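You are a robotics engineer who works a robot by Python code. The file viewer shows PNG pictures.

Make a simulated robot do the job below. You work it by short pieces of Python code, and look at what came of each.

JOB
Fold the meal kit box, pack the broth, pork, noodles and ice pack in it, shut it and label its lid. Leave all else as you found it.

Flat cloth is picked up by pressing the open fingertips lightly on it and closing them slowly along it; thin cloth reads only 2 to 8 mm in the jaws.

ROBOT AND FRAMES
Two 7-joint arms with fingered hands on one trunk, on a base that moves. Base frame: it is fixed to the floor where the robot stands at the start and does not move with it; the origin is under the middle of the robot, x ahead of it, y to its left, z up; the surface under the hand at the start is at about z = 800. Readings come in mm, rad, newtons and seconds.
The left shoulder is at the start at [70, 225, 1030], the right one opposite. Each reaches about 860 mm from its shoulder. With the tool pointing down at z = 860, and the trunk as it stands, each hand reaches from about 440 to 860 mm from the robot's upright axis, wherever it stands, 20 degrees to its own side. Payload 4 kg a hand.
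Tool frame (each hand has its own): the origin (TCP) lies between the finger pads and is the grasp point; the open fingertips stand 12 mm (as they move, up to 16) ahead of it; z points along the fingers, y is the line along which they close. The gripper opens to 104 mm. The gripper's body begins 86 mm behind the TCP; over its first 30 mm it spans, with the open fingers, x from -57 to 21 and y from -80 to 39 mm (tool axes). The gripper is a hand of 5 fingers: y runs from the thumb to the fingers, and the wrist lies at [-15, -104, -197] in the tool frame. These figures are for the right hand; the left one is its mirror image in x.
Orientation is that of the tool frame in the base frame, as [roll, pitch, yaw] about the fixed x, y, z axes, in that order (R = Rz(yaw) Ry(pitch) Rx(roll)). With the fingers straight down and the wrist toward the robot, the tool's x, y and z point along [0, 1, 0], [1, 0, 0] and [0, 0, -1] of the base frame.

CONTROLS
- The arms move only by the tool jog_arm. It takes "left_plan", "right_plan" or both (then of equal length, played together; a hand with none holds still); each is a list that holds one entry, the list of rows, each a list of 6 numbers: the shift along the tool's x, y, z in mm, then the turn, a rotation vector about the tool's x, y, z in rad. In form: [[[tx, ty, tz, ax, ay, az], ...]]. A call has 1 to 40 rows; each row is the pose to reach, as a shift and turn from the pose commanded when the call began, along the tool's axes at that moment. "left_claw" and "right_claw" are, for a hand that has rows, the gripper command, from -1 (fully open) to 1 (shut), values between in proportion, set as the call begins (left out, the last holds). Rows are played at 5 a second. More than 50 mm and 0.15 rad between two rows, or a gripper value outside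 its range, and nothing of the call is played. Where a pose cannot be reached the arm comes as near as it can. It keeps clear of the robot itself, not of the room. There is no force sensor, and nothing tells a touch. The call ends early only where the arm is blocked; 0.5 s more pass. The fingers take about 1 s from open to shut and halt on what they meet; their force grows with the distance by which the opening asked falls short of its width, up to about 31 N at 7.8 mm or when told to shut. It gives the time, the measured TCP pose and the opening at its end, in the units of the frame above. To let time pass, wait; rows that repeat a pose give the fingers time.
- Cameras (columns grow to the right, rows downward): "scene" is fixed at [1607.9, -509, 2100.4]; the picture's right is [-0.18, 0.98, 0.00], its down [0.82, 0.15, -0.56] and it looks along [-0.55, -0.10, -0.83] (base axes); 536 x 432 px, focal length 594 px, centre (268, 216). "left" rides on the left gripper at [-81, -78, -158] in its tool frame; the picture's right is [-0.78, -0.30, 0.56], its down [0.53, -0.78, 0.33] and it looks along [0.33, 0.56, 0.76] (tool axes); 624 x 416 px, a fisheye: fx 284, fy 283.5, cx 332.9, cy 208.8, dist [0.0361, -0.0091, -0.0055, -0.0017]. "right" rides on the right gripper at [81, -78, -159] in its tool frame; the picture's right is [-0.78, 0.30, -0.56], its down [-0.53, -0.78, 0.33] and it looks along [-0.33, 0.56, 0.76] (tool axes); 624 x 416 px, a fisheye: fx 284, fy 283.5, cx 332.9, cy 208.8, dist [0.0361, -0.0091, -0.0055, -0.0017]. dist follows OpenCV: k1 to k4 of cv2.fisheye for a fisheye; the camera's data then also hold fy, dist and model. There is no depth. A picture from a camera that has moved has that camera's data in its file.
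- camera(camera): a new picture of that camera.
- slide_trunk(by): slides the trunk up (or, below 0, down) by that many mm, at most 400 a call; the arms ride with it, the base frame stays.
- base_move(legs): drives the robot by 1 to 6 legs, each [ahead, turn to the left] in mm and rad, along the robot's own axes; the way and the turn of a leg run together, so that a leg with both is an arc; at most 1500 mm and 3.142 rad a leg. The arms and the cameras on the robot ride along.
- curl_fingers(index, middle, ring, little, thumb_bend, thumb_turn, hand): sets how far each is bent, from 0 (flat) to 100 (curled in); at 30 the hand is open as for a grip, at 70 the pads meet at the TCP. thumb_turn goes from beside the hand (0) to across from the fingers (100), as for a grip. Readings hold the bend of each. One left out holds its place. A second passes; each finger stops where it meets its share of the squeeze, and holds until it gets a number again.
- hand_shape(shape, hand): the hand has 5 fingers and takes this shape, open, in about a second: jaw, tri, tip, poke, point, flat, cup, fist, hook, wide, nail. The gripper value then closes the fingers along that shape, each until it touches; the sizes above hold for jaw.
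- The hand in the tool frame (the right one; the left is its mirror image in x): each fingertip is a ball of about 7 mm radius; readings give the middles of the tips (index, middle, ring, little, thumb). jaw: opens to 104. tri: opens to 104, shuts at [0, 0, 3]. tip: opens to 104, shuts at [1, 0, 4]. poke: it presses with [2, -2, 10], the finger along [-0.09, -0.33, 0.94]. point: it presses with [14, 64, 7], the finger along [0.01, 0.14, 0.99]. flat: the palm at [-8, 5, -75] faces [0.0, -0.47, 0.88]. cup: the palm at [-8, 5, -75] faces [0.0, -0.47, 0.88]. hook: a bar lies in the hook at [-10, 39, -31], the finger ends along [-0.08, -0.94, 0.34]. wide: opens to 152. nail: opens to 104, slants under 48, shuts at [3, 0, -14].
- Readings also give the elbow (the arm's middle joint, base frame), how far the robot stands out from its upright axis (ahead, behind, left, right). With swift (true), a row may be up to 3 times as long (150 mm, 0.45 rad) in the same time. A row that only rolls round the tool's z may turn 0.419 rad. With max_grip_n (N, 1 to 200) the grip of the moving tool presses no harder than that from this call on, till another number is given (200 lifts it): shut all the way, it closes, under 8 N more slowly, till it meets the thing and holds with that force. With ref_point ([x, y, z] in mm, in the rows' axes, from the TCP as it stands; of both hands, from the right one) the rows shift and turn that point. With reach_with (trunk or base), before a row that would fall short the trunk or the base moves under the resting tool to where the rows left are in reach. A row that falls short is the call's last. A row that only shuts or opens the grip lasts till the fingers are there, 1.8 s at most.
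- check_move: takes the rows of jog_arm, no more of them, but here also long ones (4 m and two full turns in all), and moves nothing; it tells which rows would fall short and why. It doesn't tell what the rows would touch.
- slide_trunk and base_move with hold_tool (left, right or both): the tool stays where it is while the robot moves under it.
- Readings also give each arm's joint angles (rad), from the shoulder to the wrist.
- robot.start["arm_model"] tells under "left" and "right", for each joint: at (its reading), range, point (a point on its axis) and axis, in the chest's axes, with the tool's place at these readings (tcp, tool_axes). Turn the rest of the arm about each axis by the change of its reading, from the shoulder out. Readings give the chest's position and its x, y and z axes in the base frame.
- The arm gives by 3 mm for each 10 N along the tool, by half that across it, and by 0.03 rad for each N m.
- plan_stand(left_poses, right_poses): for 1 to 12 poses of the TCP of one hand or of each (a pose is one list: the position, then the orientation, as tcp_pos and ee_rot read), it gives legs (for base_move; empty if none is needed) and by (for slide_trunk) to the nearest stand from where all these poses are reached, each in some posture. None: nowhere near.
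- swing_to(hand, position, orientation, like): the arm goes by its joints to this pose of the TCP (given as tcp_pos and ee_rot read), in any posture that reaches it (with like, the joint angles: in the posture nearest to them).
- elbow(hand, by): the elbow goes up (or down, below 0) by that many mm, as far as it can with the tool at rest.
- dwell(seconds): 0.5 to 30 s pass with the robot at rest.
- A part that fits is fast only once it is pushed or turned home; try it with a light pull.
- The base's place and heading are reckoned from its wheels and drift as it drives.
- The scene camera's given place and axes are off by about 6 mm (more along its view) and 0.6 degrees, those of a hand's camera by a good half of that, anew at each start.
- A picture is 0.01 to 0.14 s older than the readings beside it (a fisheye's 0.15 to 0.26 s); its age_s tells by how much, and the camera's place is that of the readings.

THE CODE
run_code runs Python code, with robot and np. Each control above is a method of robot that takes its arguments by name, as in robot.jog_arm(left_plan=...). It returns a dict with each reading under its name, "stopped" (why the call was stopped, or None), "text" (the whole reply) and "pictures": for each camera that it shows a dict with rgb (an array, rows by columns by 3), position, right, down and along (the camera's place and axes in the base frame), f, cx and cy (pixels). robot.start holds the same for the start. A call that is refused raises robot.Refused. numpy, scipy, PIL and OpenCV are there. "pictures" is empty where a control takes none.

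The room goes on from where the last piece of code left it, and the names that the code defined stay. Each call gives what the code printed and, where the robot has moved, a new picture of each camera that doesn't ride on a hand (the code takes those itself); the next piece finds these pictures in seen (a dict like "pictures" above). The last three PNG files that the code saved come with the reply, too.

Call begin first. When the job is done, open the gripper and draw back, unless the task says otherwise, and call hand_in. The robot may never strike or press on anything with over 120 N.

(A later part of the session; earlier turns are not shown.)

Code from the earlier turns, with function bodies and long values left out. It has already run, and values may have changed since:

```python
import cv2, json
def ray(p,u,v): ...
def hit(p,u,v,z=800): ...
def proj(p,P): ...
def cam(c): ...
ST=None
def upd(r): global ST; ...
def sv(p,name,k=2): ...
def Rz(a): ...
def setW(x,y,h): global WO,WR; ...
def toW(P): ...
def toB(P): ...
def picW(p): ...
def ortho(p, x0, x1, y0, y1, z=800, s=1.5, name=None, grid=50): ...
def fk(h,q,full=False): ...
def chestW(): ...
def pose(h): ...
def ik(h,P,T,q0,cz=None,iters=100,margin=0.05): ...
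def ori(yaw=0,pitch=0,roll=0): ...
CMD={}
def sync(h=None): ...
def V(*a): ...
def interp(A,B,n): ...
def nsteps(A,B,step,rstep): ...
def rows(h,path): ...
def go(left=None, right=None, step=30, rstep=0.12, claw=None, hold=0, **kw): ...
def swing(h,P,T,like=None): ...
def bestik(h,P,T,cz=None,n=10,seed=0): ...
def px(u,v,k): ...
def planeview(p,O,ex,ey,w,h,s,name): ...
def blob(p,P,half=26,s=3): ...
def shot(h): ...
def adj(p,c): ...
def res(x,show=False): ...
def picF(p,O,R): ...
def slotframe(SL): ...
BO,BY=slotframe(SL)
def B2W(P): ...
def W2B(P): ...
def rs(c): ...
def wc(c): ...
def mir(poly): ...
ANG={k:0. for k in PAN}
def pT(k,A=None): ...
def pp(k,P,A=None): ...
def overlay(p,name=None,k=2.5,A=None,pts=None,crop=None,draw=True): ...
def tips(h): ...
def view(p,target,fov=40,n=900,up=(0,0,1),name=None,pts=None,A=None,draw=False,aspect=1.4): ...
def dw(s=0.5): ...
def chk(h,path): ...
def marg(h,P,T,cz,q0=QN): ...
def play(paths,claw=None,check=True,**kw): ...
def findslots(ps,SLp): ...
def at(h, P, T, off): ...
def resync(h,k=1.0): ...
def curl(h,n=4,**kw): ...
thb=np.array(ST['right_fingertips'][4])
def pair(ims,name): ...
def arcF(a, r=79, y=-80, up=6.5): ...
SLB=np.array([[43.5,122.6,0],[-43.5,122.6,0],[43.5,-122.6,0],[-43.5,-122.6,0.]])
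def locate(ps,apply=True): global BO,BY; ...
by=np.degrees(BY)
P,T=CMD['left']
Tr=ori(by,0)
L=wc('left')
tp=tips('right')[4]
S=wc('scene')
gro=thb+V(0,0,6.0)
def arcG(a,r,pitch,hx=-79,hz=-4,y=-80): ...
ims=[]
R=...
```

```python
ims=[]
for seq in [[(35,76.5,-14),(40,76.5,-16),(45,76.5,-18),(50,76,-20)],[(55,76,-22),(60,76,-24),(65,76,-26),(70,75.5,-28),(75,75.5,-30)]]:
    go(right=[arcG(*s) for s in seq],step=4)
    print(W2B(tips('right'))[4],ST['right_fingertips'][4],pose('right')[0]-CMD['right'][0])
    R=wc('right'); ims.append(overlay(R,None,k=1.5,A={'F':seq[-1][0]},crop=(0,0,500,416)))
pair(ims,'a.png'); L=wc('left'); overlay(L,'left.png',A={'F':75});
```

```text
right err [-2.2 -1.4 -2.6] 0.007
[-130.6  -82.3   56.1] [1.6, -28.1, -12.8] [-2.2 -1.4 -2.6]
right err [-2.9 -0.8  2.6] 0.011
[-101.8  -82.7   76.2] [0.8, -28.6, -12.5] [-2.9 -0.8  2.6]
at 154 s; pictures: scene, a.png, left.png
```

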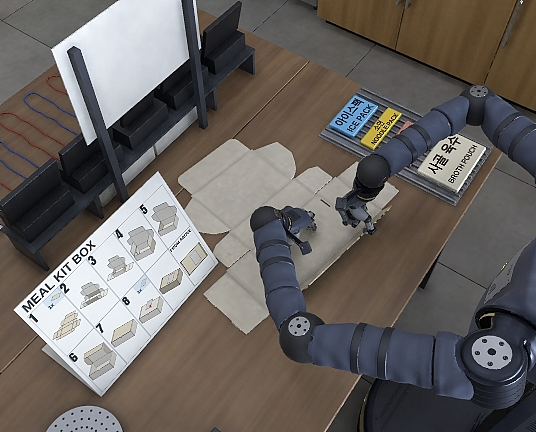

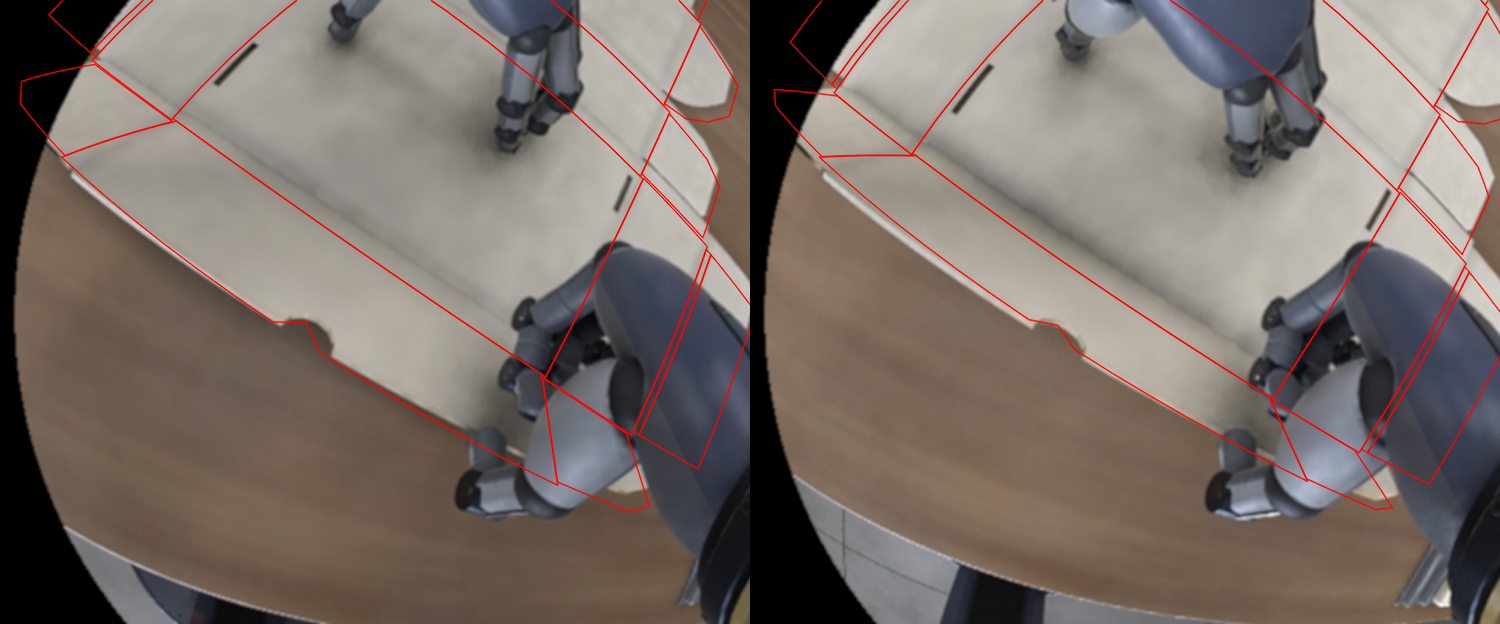

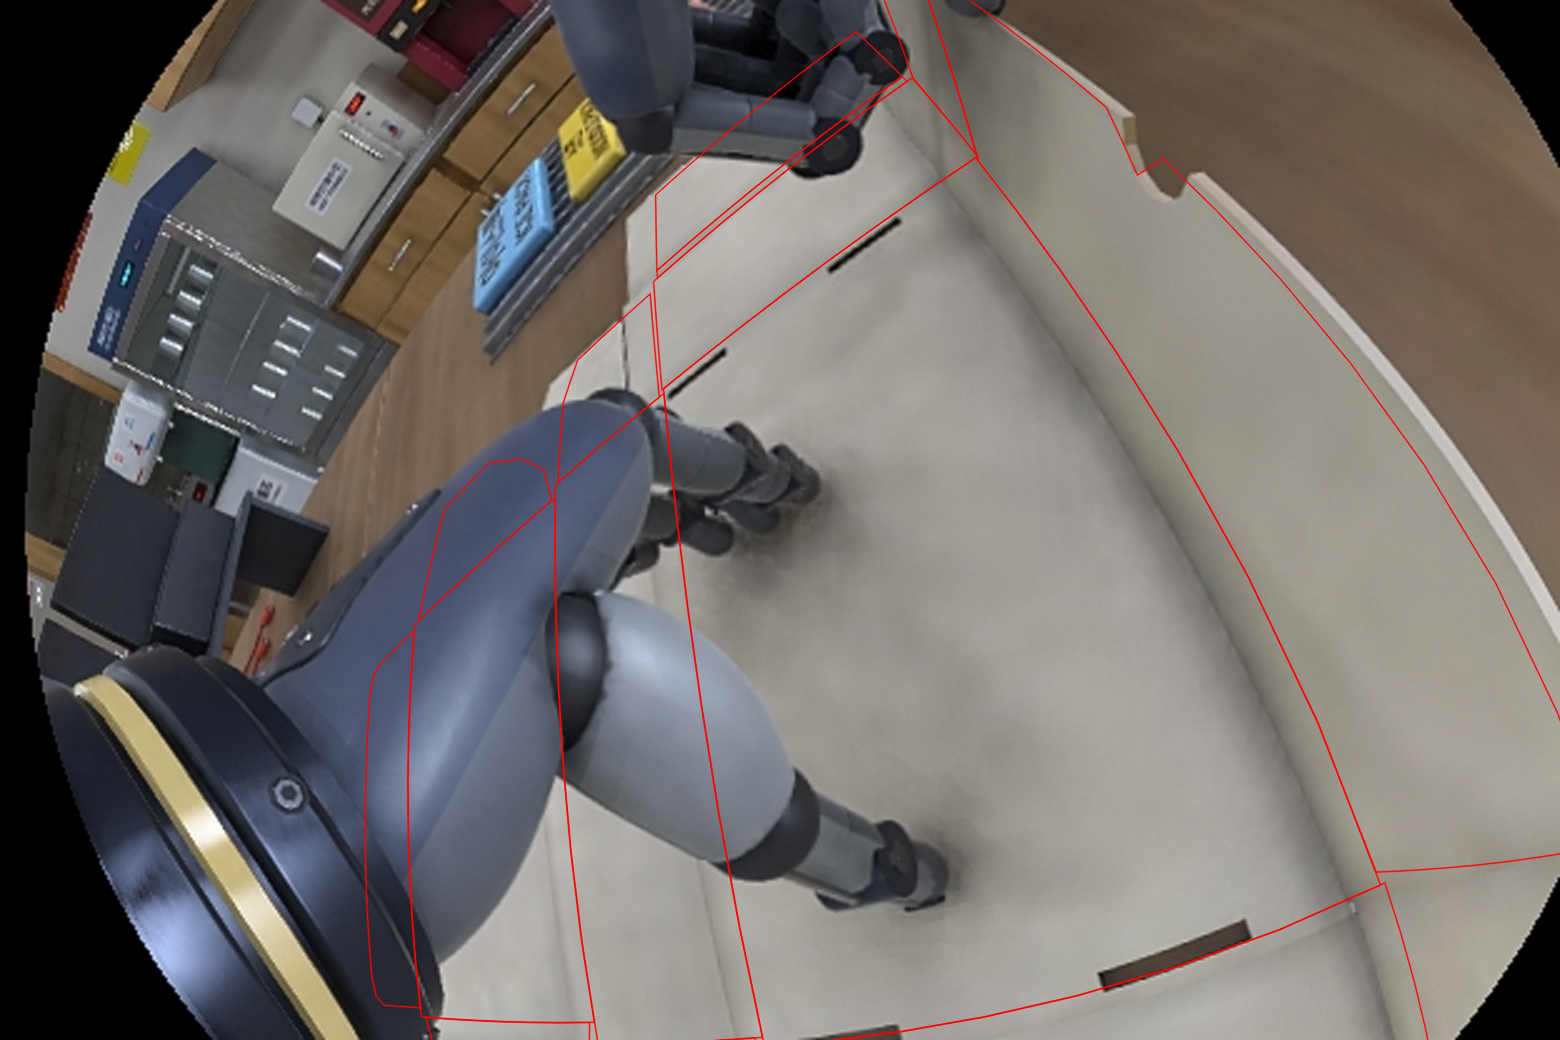

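```python
print(ST['left_fingertips'])
go(right=[arcG(70,84,-28),arcG(62,100,-20),arcG(50,140,-5)],step=8)
dw(1)
def blob(p,P,half=26,s=3):
    im=ortho(p,P[0]-half,P[0]+half,P[1]-half,P[1]+half,z=P[2],s=s,grid=0).astype(float).mean(2)
    bg=np.percentile(im,70)
    if bg<100: return None
    m=(im<bg*0.68).astype(np.uint8)
    n,lab,st,ce=cv2.connectedComponentsWithStats(m)
    best=None
    for i in range(1,n):
        x,y,w,h,a=st[i]
        if x>0 and y>0 and x+w<im.shape[1] and y+h<im.shape[0] and 28*s<h<39*s and w<14*s and 1.5*s*h<a<8*s*h:
            mm=cv2.dilate((lab==i).astype(np.uint8),np.ones((5,5)))*np.clip(bg*0.8-im,0,None)
            yy,xx=np.mgrid[:im.shape[0],:im.shape[1]]
            cy=(mm*yy).sum()/mm.sum(); cx=(mm*xx).sum()/mm.sum()
            best=proj(p,V(P[0]+half-cy/s,P[1]+half-cx/s,P[2]))[0]
    return best
R=wc('right'); L=wc('left'); locate([R],False); locate([L],False); locate([R,L])
overlay(R,'right.png',A={'F':40}); overlay(L,'left.png',A={'F':40});
```

```text
[[-6.3, 58.5, 3.1], [11.4, 57.9, 3.5], [27.6, 58.4, -0.7], [42.1, 56.2, -18.0], [-0.3, -58.7, 0.7]]
shift [14.5  2.1] turn 1.8 n 3 res 1.4
shift [12.2  2.4] turn 1.74 n 3 res 3.4
shift [13.3  2.3] turn 1.61 n 6 res 3.4
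box [656.3   5.3 804.8] -7.9
at 160 s; pictures: scene, right.png, left.png
```

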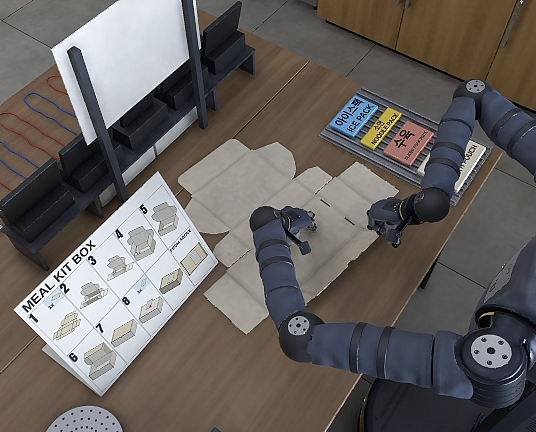

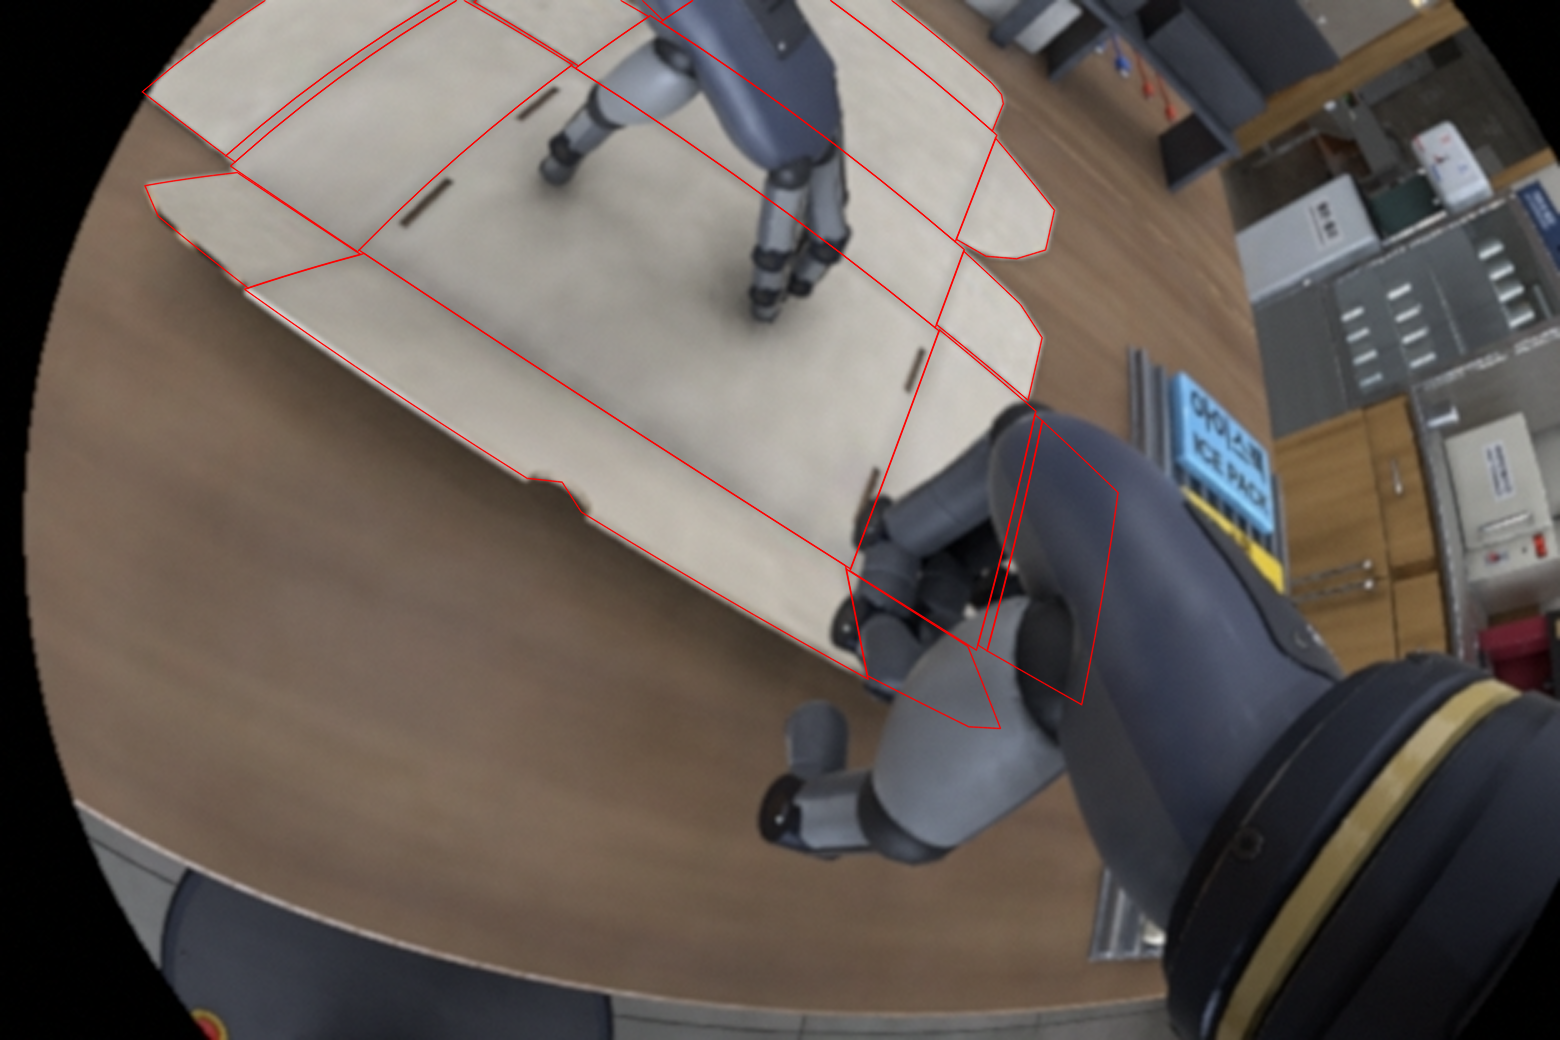

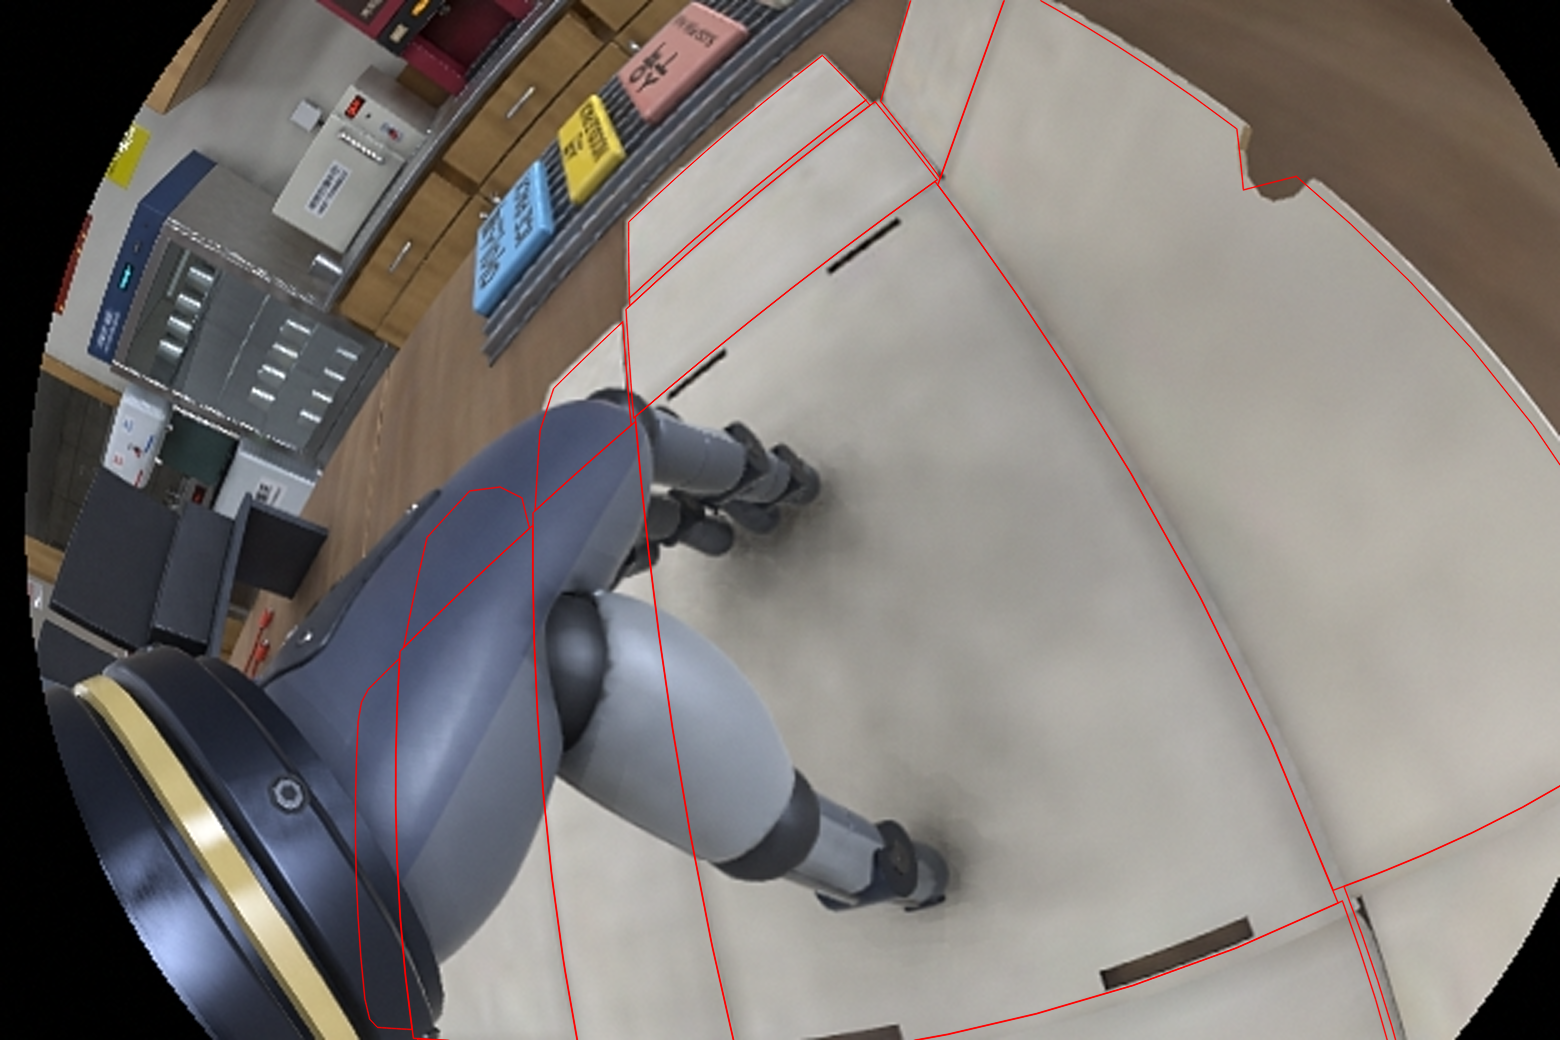

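```python
ANG['F']=40
go(right=(V(470,-200,960),ori(20,0)))
P,T=CMD['left']; go(left=(P+V(-60,3,0),T),step=6)
BO=BO+V(-60,3,0)
R=wc('right'); L=wc('left'); locate([R,L])
S=wc('scene'); overlay(S,'s.png',4,crop=(150,100,450,380)); print(W2B(tips('left')))
```

```text
Traceback (most recent call last):
  File "code33", line 2, in <module>
    go(right=(V(470,-200,960),ori(20,0)))
    ~~^^^^^^^^^^^^^^^^^^^^^^^^^^^^^^^^^^^
  File "code9", line 53, in go
    return play(paths,claw,**kw)
  File "code21", line 7, in play
    if 'fall short' in t: raise RuntimeError(t)
                          ^^^^^^^^^^^^^^^^^^^^^
RuntimeError: right hand would fall short: row 4, 5, 6 (row 4: joint 4 at its end (1 is at the shoulder); short by 17.0 mm and 0.052 rad; the last pose is in reach with the trunk moved by -100.0 mm; with reach_with the robot looks for a place from which the rows are in reach)
right fingertips at the last pose, as now bent (base frame): [[655.0, -273.0, 1002.0], [640.0, -282.0, 1006.0], [625.0, -277.0, 1015.0], [614.0, -274.0, 1021.0], [654.0, -262.0, 974.0]]
at 162 s; pictures: scene
```

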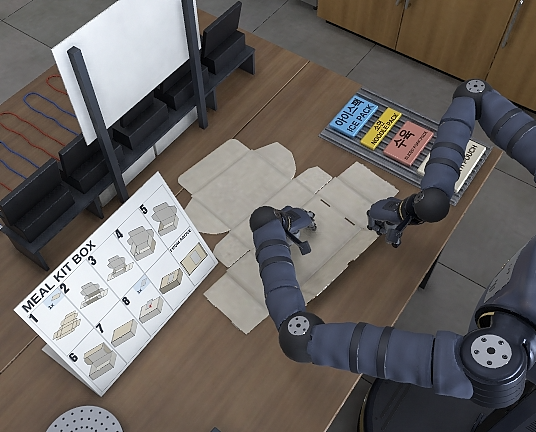

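```python
go(right=[(V(530,-120,950),ori(5,0)),(V(580,-230,960),ori(20,0))])
P,T=CMD['left']; go(left=(P+V(-60,3,0),T),step=6)
BO=BO+V(-60,3,0)
R=wc('right'); L=wc('left'); locate([R,L])
S=wc('scene'); overlay(S,'s.png',4,crop=(150,100,450,380)); print(W2B(tips('left')))
```

```text
left err [ 1.2 -1.9  4.5] 0.02
slots not found 0
[[  6.6 -34.    6.8]
 [ 23.  -34.1   5.2]
 [ 40.4 -32.1  10.9]
 [ 54.6 -28.9  28.3]
 [  6.5  83.4   7.3]]
at 169 s; pictures: scene, s.png
```

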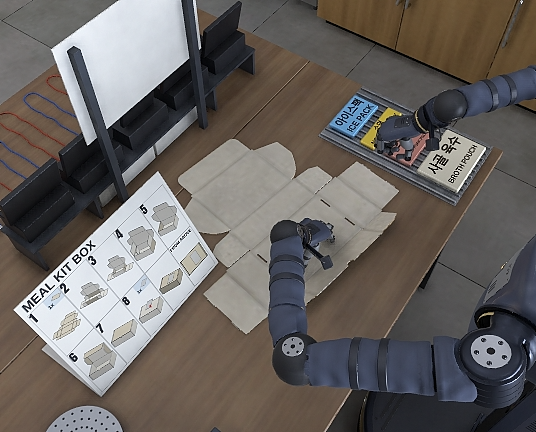

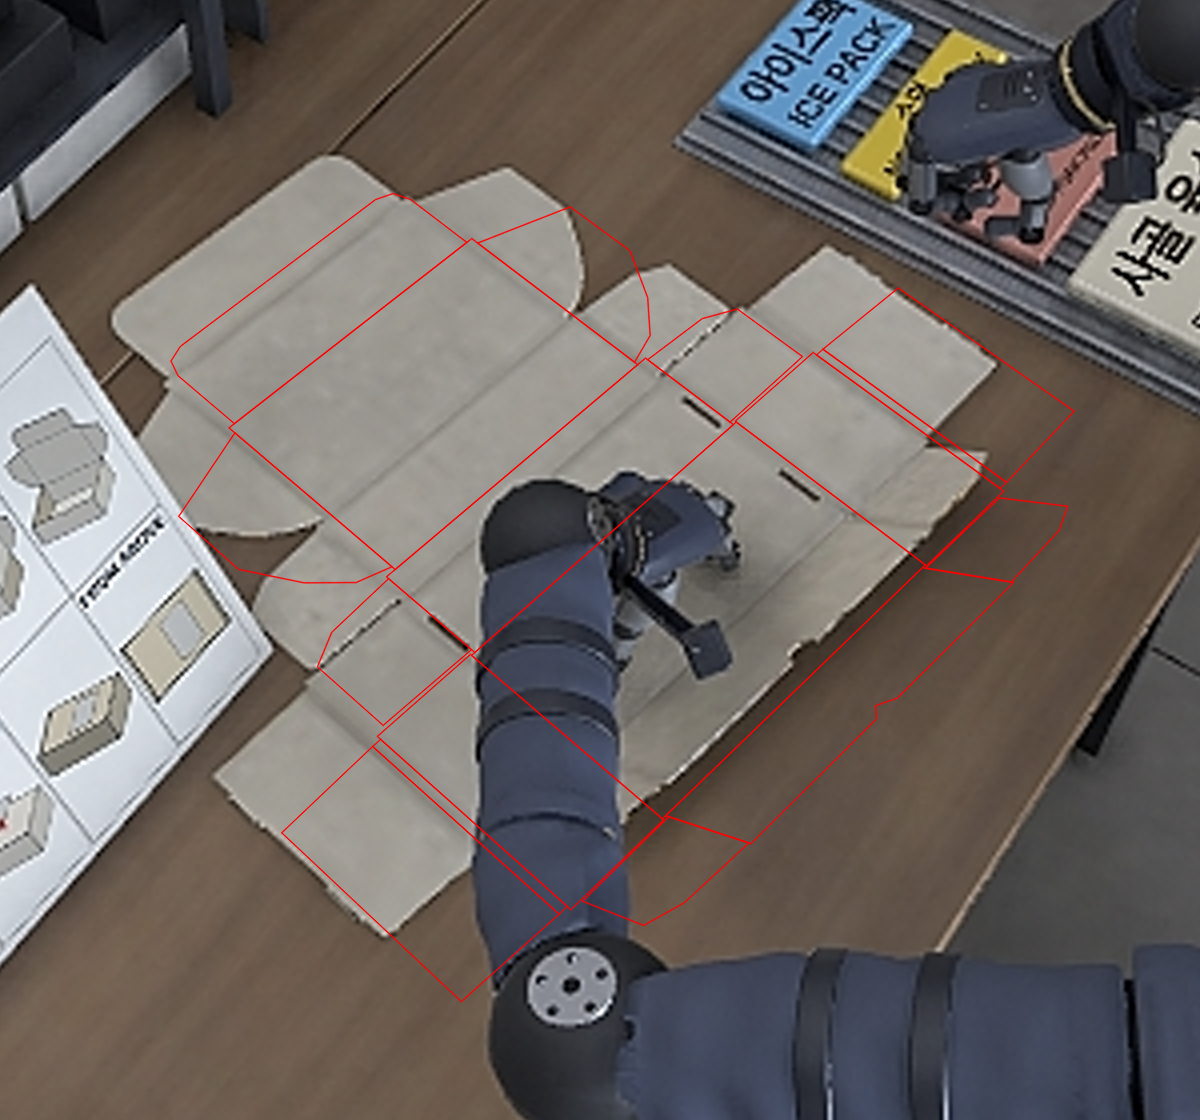

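```python
BO=BO-V(-60,3,0); by=np.degrees(BY)
P,T=CMD['left']; go(left=(P+V(0,0,50),T))
upd(robot.hand_shape(shape='wide',hand='left')); dw(1.5); print(ST['left_fingertips'],ST['left_bend'])
ft=np.array(ST['left_fingertips']); mid=(ft[1]+ft[4])/2
def touch(h,P,T,off,z0=14,z1=0,dz=2,thr=2.0,press=0,idx=None):
    # lower tool point off over box point P until it lags
    go(**{h:at(h,B2W([*P,z0+12]),T,off)},step=20); resync(h,0.7)
    z=z0
    while z>=z1:
        go(**{h:at(h,B2W([*P,z]),T,off)},hold=1)
        t=W2B(tips(h)); p,R_=pose(h); lag=(p-CMD[h][0])[2]
        print(z,'lag',round(lag,1),'tips z',t[:,2].round(1))
        if lag>thr: break
        z-=dz
    return z
Th=ori(by-90,0)
go(left=at('left',B2W([25,10,50]),Th,mid))
zh=touch('left',(25,10),Th,mid,z0=12,z1=-8,dz=3,thr=3)
print(ST['left_fingertips'])
L=wc('left'); locate([L]); overlay(L,'left.png');
```

```text
[[-6.0, 83.7, -15.3], [11.5, 82.9, -13.3], [26.9, 83.7, -16.8], [44.9, 77.2, -37.2], [0.6, -82.8, -16.7]] [14.0, 16.0, 13.0, 0.0, 0.0, 100.0]
12 lag 1.0 tips z [13.1 11.2 14.7 35.  14.8]
9 lag 1.1 tips z [10.2  8.3 11.8 32.1 11.9]
6 lag 0.1 tips z [ 6.4  5.3  8.  28.2  7.7]
left err [-0.5 -0.1  3.3] 0.009
3 lag 3.3 tips z [ 7.3  6.   8.9 29.   5.6]
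[[-6.0, 83.7, -15.3], [11.0, 84.0, -14.0], [26.9, 83.7, -16.8], [46.3, 77.2, -37.0], [-0.5, -84.0, -15.0]]
slots not found 1
at 179 s; pictures: scene, left.png
```

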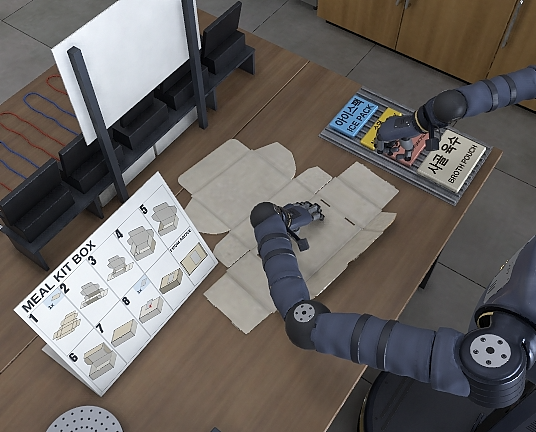

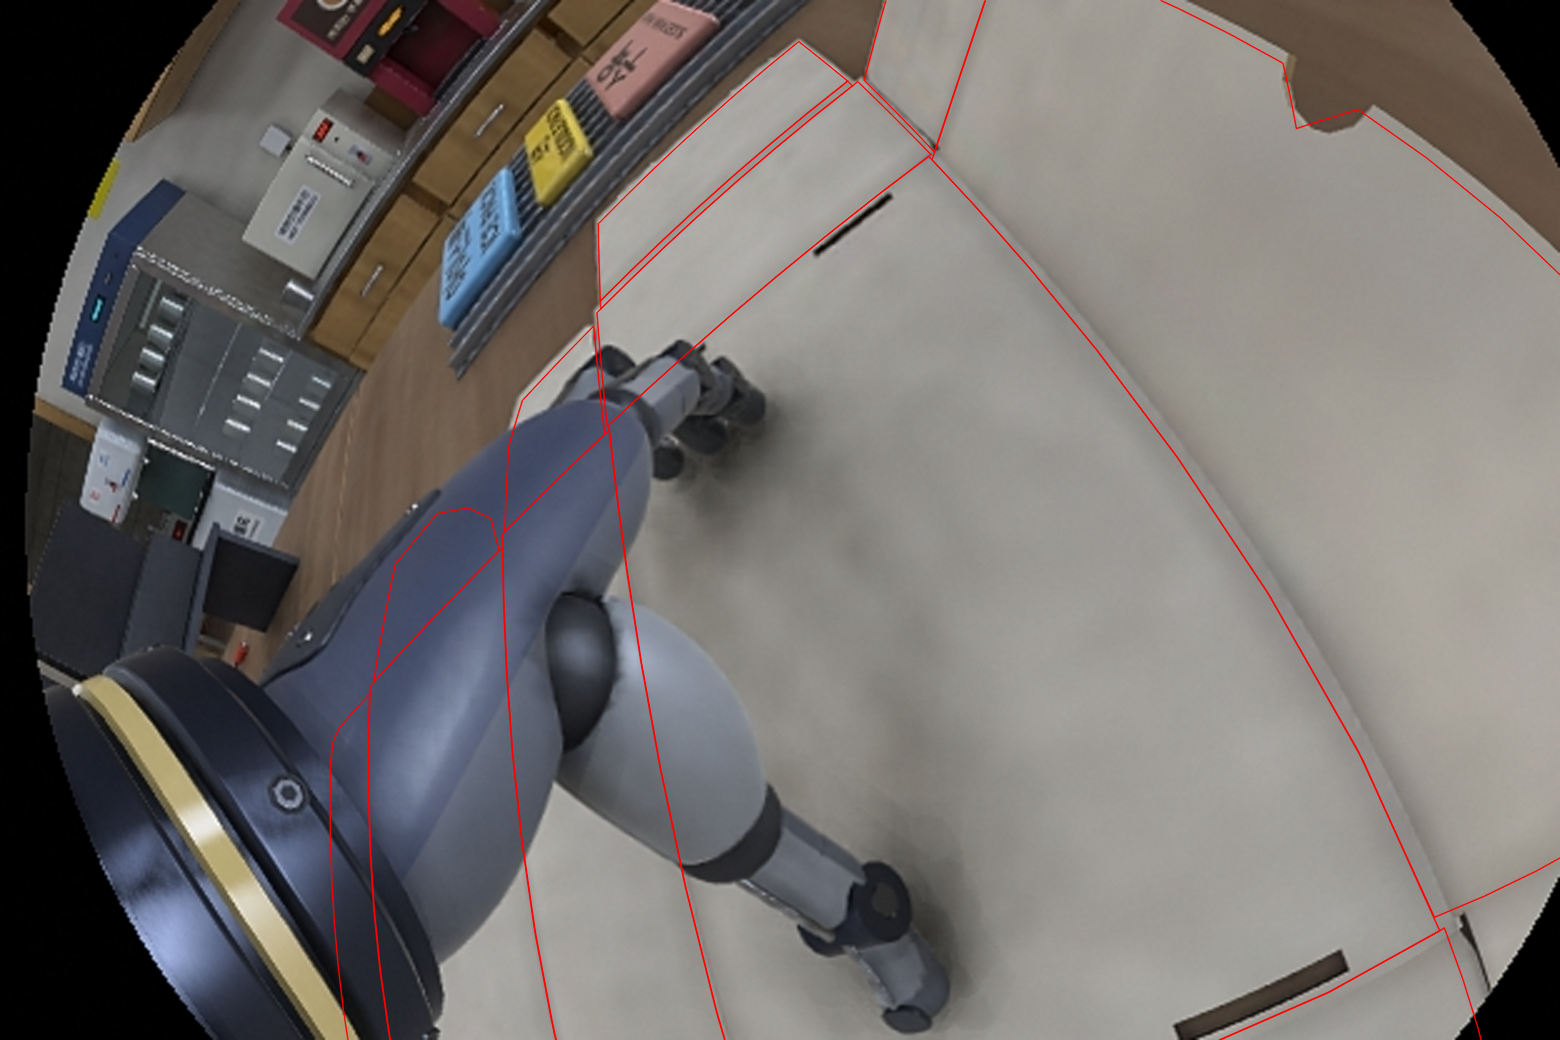

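```python
P,T=CMD['left']; go(left=(P+V(0,0,-2),T)); P,T=CMD['left']
go(left=(P+V(-25,1,0),T),step=5)
L=wc('left'); R=wc('right'); locate([L,R]); overlay(L,'left.png'); print(ST['left_fingertips'])
```

```text
left err [-0.7 -0.1  5.6] 0.013
left err [ 2.8 -2.1  4.9] 0.016
shift [-0.3 -0.6] turn 0.01 n 4 res 1.4
box [655.9   4.7 804.8] -7.89
[[-6.0, 83.7, -15.3], [9.3, 82.7, -13.3], [26.9, 83.7, -16.8], [46.3, 77.2, -37.0], [-1.1, -83.7, -15.7]]
at 181 s; pictures: scene, left.png
```

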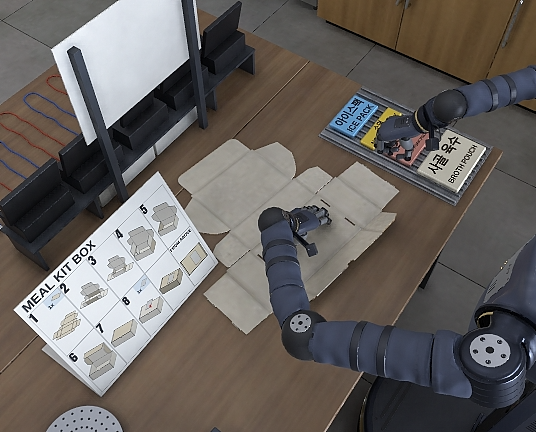

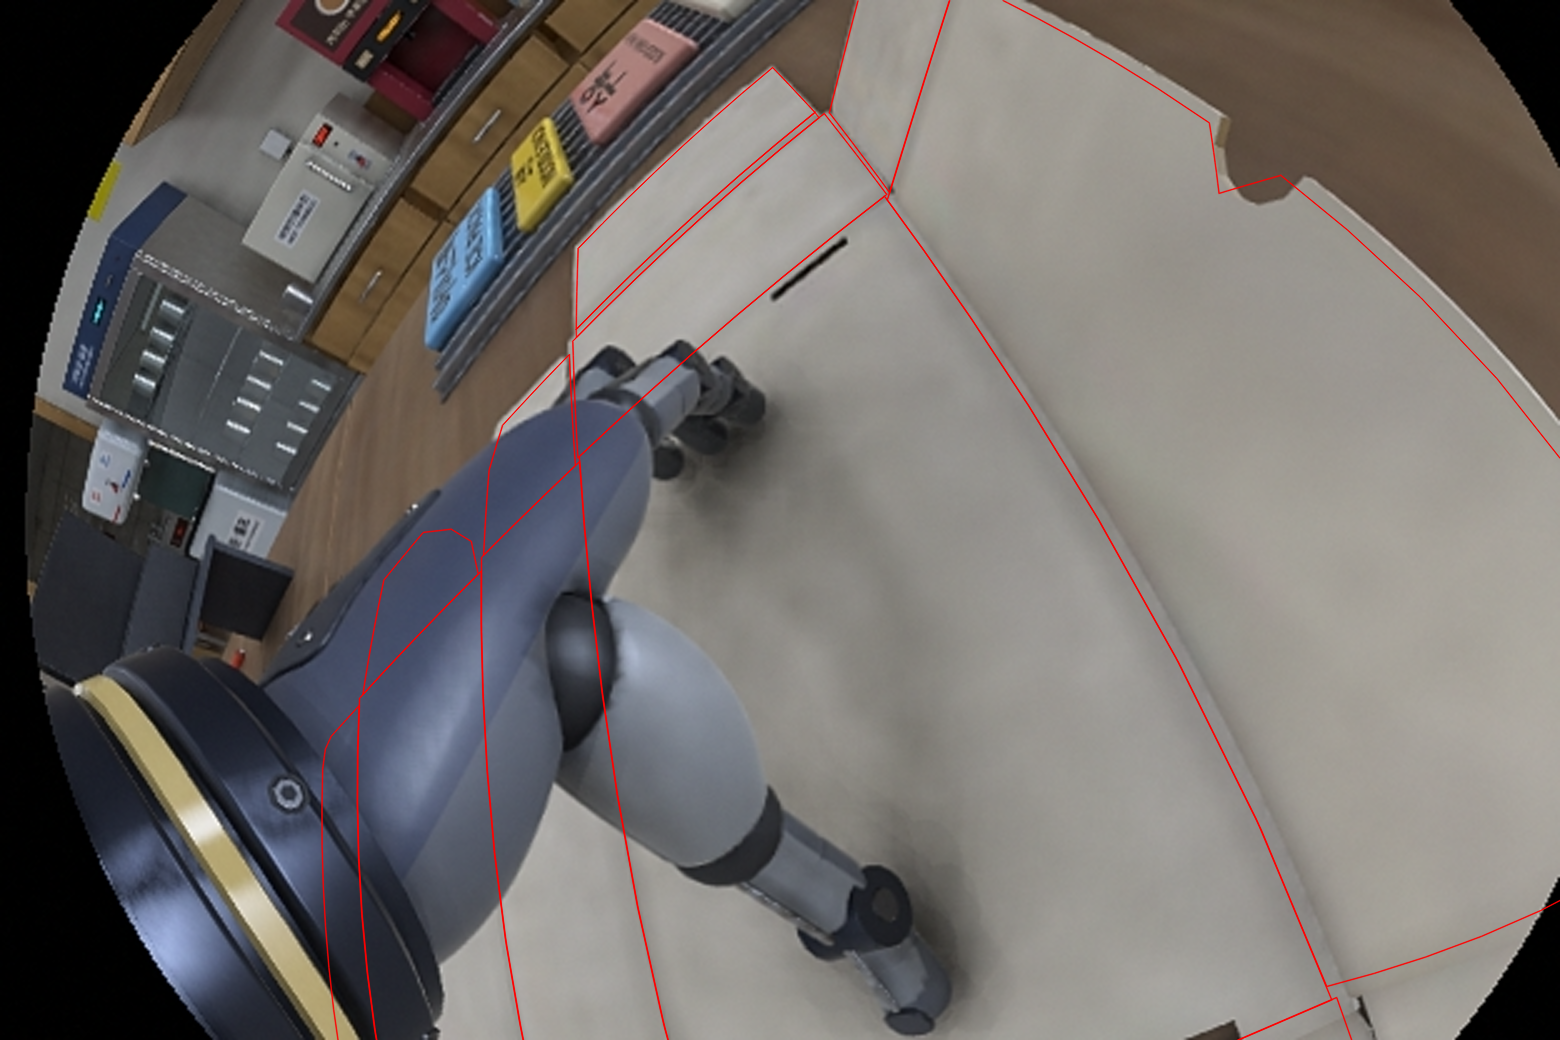

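```python
by=np.degrees(BY); Th=ori(by-90,0)
P,T=CMD['left']; go(left=[(P+V(0,0,25),T),at('left',B2W([42,22,22]),Th,mid)]); resync('left',0.7)
go(left=at('left',B2W([42,22,1]),Th,mid),step=6,hold=1)
thb=np.array(ST['right_fingertips'][4]); print(thb)
def pushF(a,r=69,d=10.5,y=-75,pitch=0,yaw=0):
    a=np.radians(a); return at('right',B2W([-82-r*np.cos(a)-d*np.sin(a),y,-1+r*np.sin(a)-d*np.cos(a)]),ori(by+yaw,pitch),thb)
Tr=ori(by,0)
go(right=[at('right',B2W([-175,-90,110]),Tr,thb),at('right',B2W([-175,-75,30]),Tr,thb)]); resync('right',0.7)
go(right=[pushF(30)]+[pushF(a) for a in range(35,116,5)],step=6,hold=1)
print(W2B(tips('right'))[4],ST['right_fingertips'][4])
L=wc('left'); R=wc('right'); locate([L,R]); overlay(L,'left.png',A={'F':115}); overlay(R,'right.png',A={'F':115});
```

```text
left err [ 0.7 -1.7  3.8] 0.009
[  0.9 -25.7 -14.5]
[-65.8 -73.4  66.1] [2.0, -27.8, -13.5]
shift [-1.9 -0.7] turn 0.13 n 3 res 3.1
box [653.9   4.3 804.8] -7.76
at 194 s; pictures: scene, left.png, right.png
```

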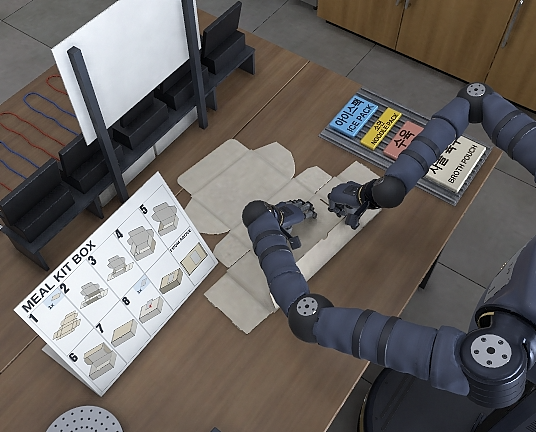

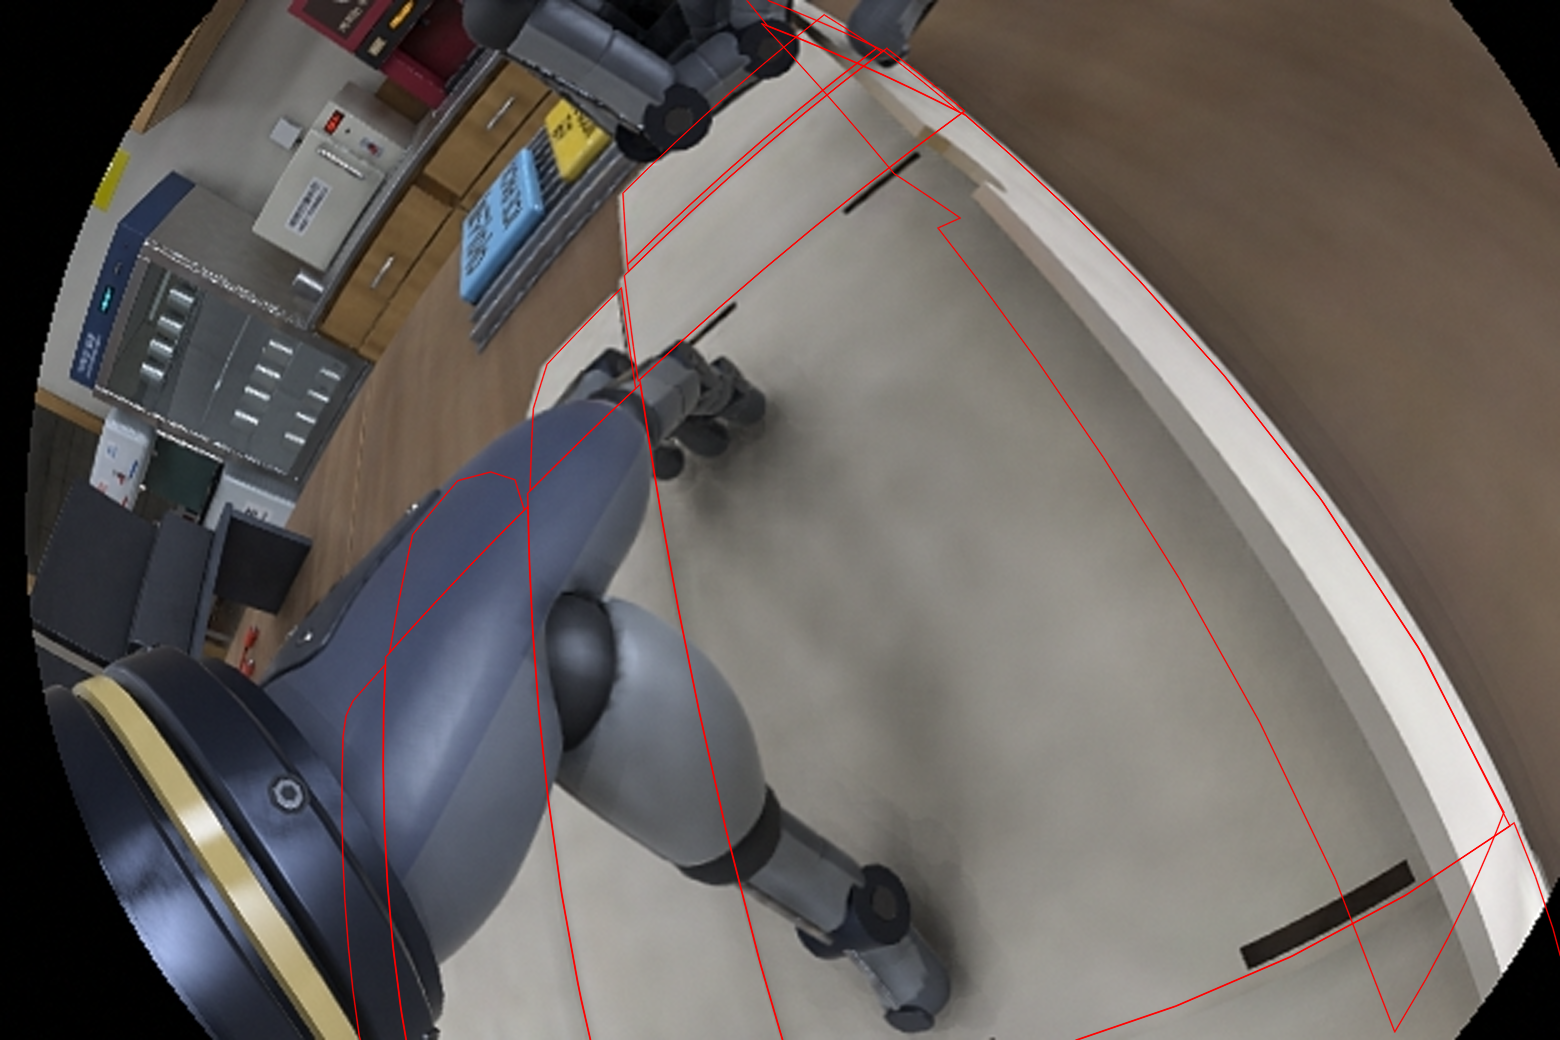

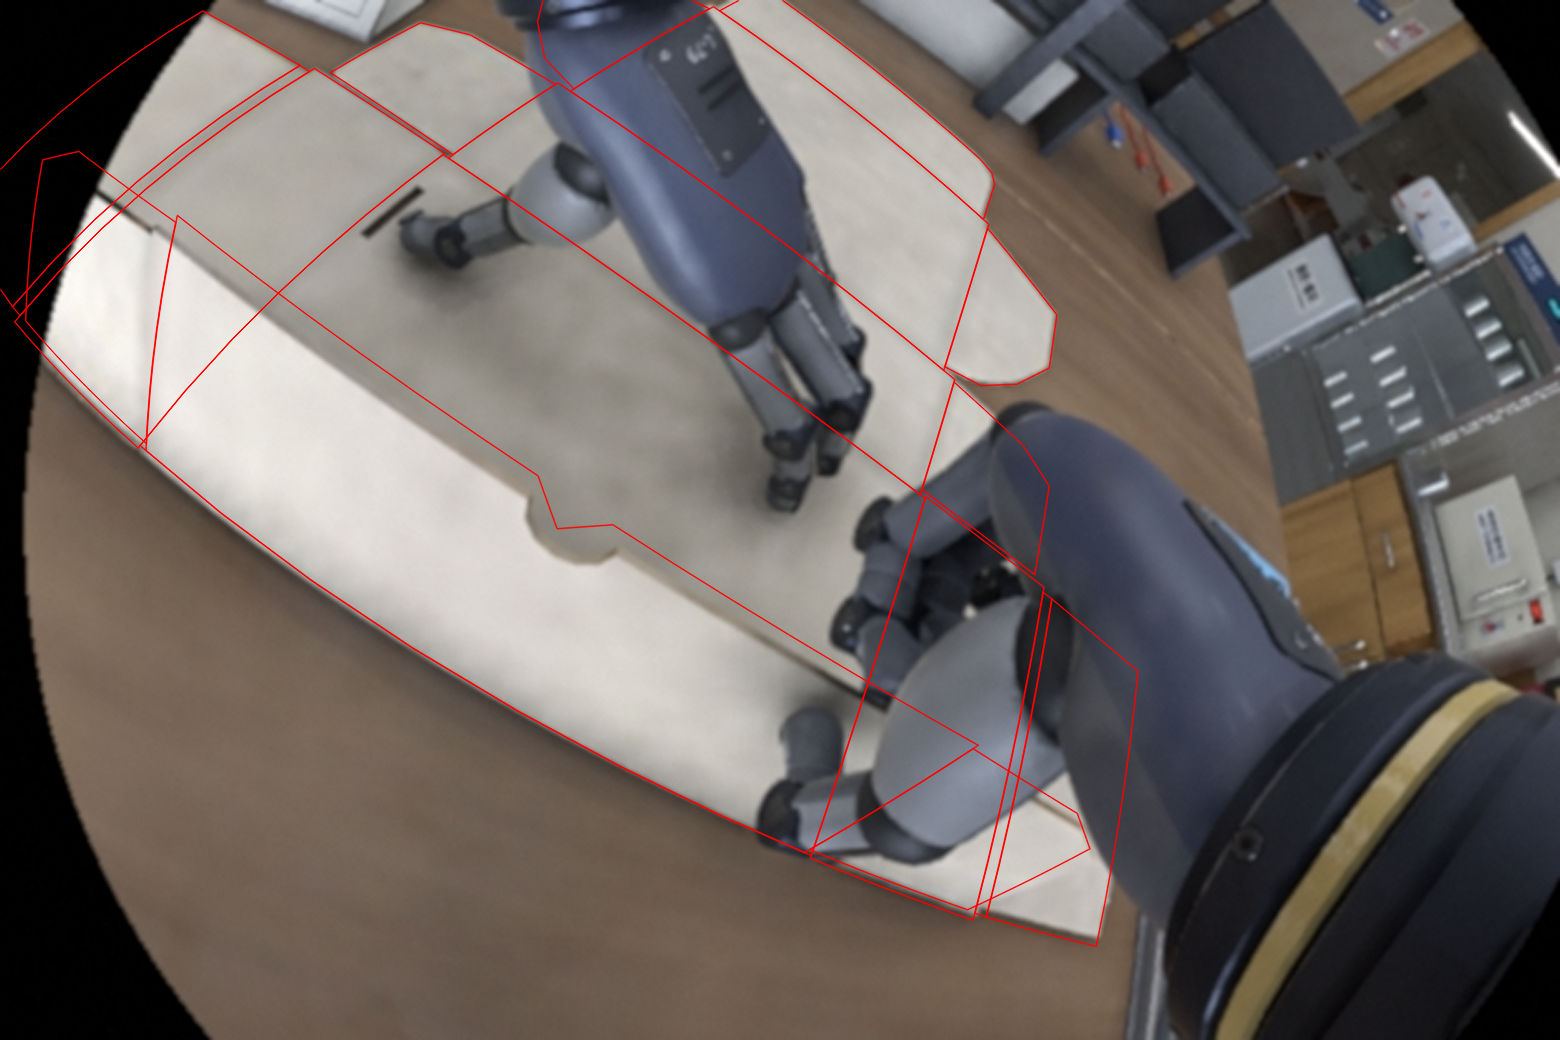

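```python
def edgescan(ps,k,seg,lo,hi,A=None,pk=None,top=3,zoff=0):
    # strength of the picture's edge along panel k's outline piece, against the angle of panel pk
    A=dict(A or ANG); pk=pk or k; angs=np.arange(lo,hi,0.5); out=[]
    seg=np.array(seg,float); o=np.vstack([np.linspace(seg[i],seg[i+1],30) for i in range(len(seg)-1)]); o=np.c_[o,np.full(len(o),zoff)]
    for p in ps:
        g=cv2.GaussianBlur(p['rgb'].astype(np.float32),(0,0),0.8); gx=cv2.Sobel(g,cv2.CV_32F,1,0)/8; gy=cv2.Sobel(g,cv2.CV_32F,0,1)/8
        sc=[]
        for a in angs:
            A[pk]=a; uv=proj(p,pp(k,o,A)).astype(np.float32); t=np.gradient(uv,axis=0); t/=np.linalg.norm(t,axis=1,keepdims=True)+1e-9
            a1=cv2.remap(gx,uv[None,:,0],uv[None,:,1],cv2.INTER_LINEAR)[0]; a2=cv2.remap(gy,uv[None,:,0],uv[None,:,1],cv2.INTER_LINEAR)[0]
            sc.append(np.mean(np.minimum(np.abs(a1*t[:,1:2]-a2*t[:,0:1]).mean(1),15)))
        sc=np.array(sc); pkk=[i for i in range(1,len(sc)-1) if sc[i]>=sc[i-1] and sc[i]>sc[i+1]]; pkk.sort(key=lambda i:-sc[i])
        print(k,[(float(angs[i]),round(float(sc[i]),1)) for i in pkk[:top]])
FT=[(-163,-70),(-163,120)]
edgescan([L,R],'F',FT,95,130)
go(right=[pushF(a) for a in range(110,59,-10)],step=10); dw(1)
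L=wc('left'); R=wc('right'); edgescan([L,R],'F',FT,60,110)
dw(10); L=wc('left'); R=wc('right'); edgescan([L,R],'F',FT,60,110)
overlay(L,'left.png',A={'F':80}); overlay(R,'right.png',A={'F':80});
```

```text
F [(103.0, 12.2), (107.0, 9.8), (109.5, 6.4)]
F [(109.5, 12.5), (111.5, 3.2), (103.5, 1.5)]
F [(105.0, 4.3), (61.0, 4.0), (102.5, 3.9)]
F [(63.5, 14.5), (65.5, 6.7), (68.0, 2.4)]
F [(62.0, 4.0), (103.0, 3.8), (105.0, 3.8)]
F [(63.5, 14.6), (65.5, 8.0), (68.0, 2.7)]
at 208 s; pictures: scene, left.png, right.png
```

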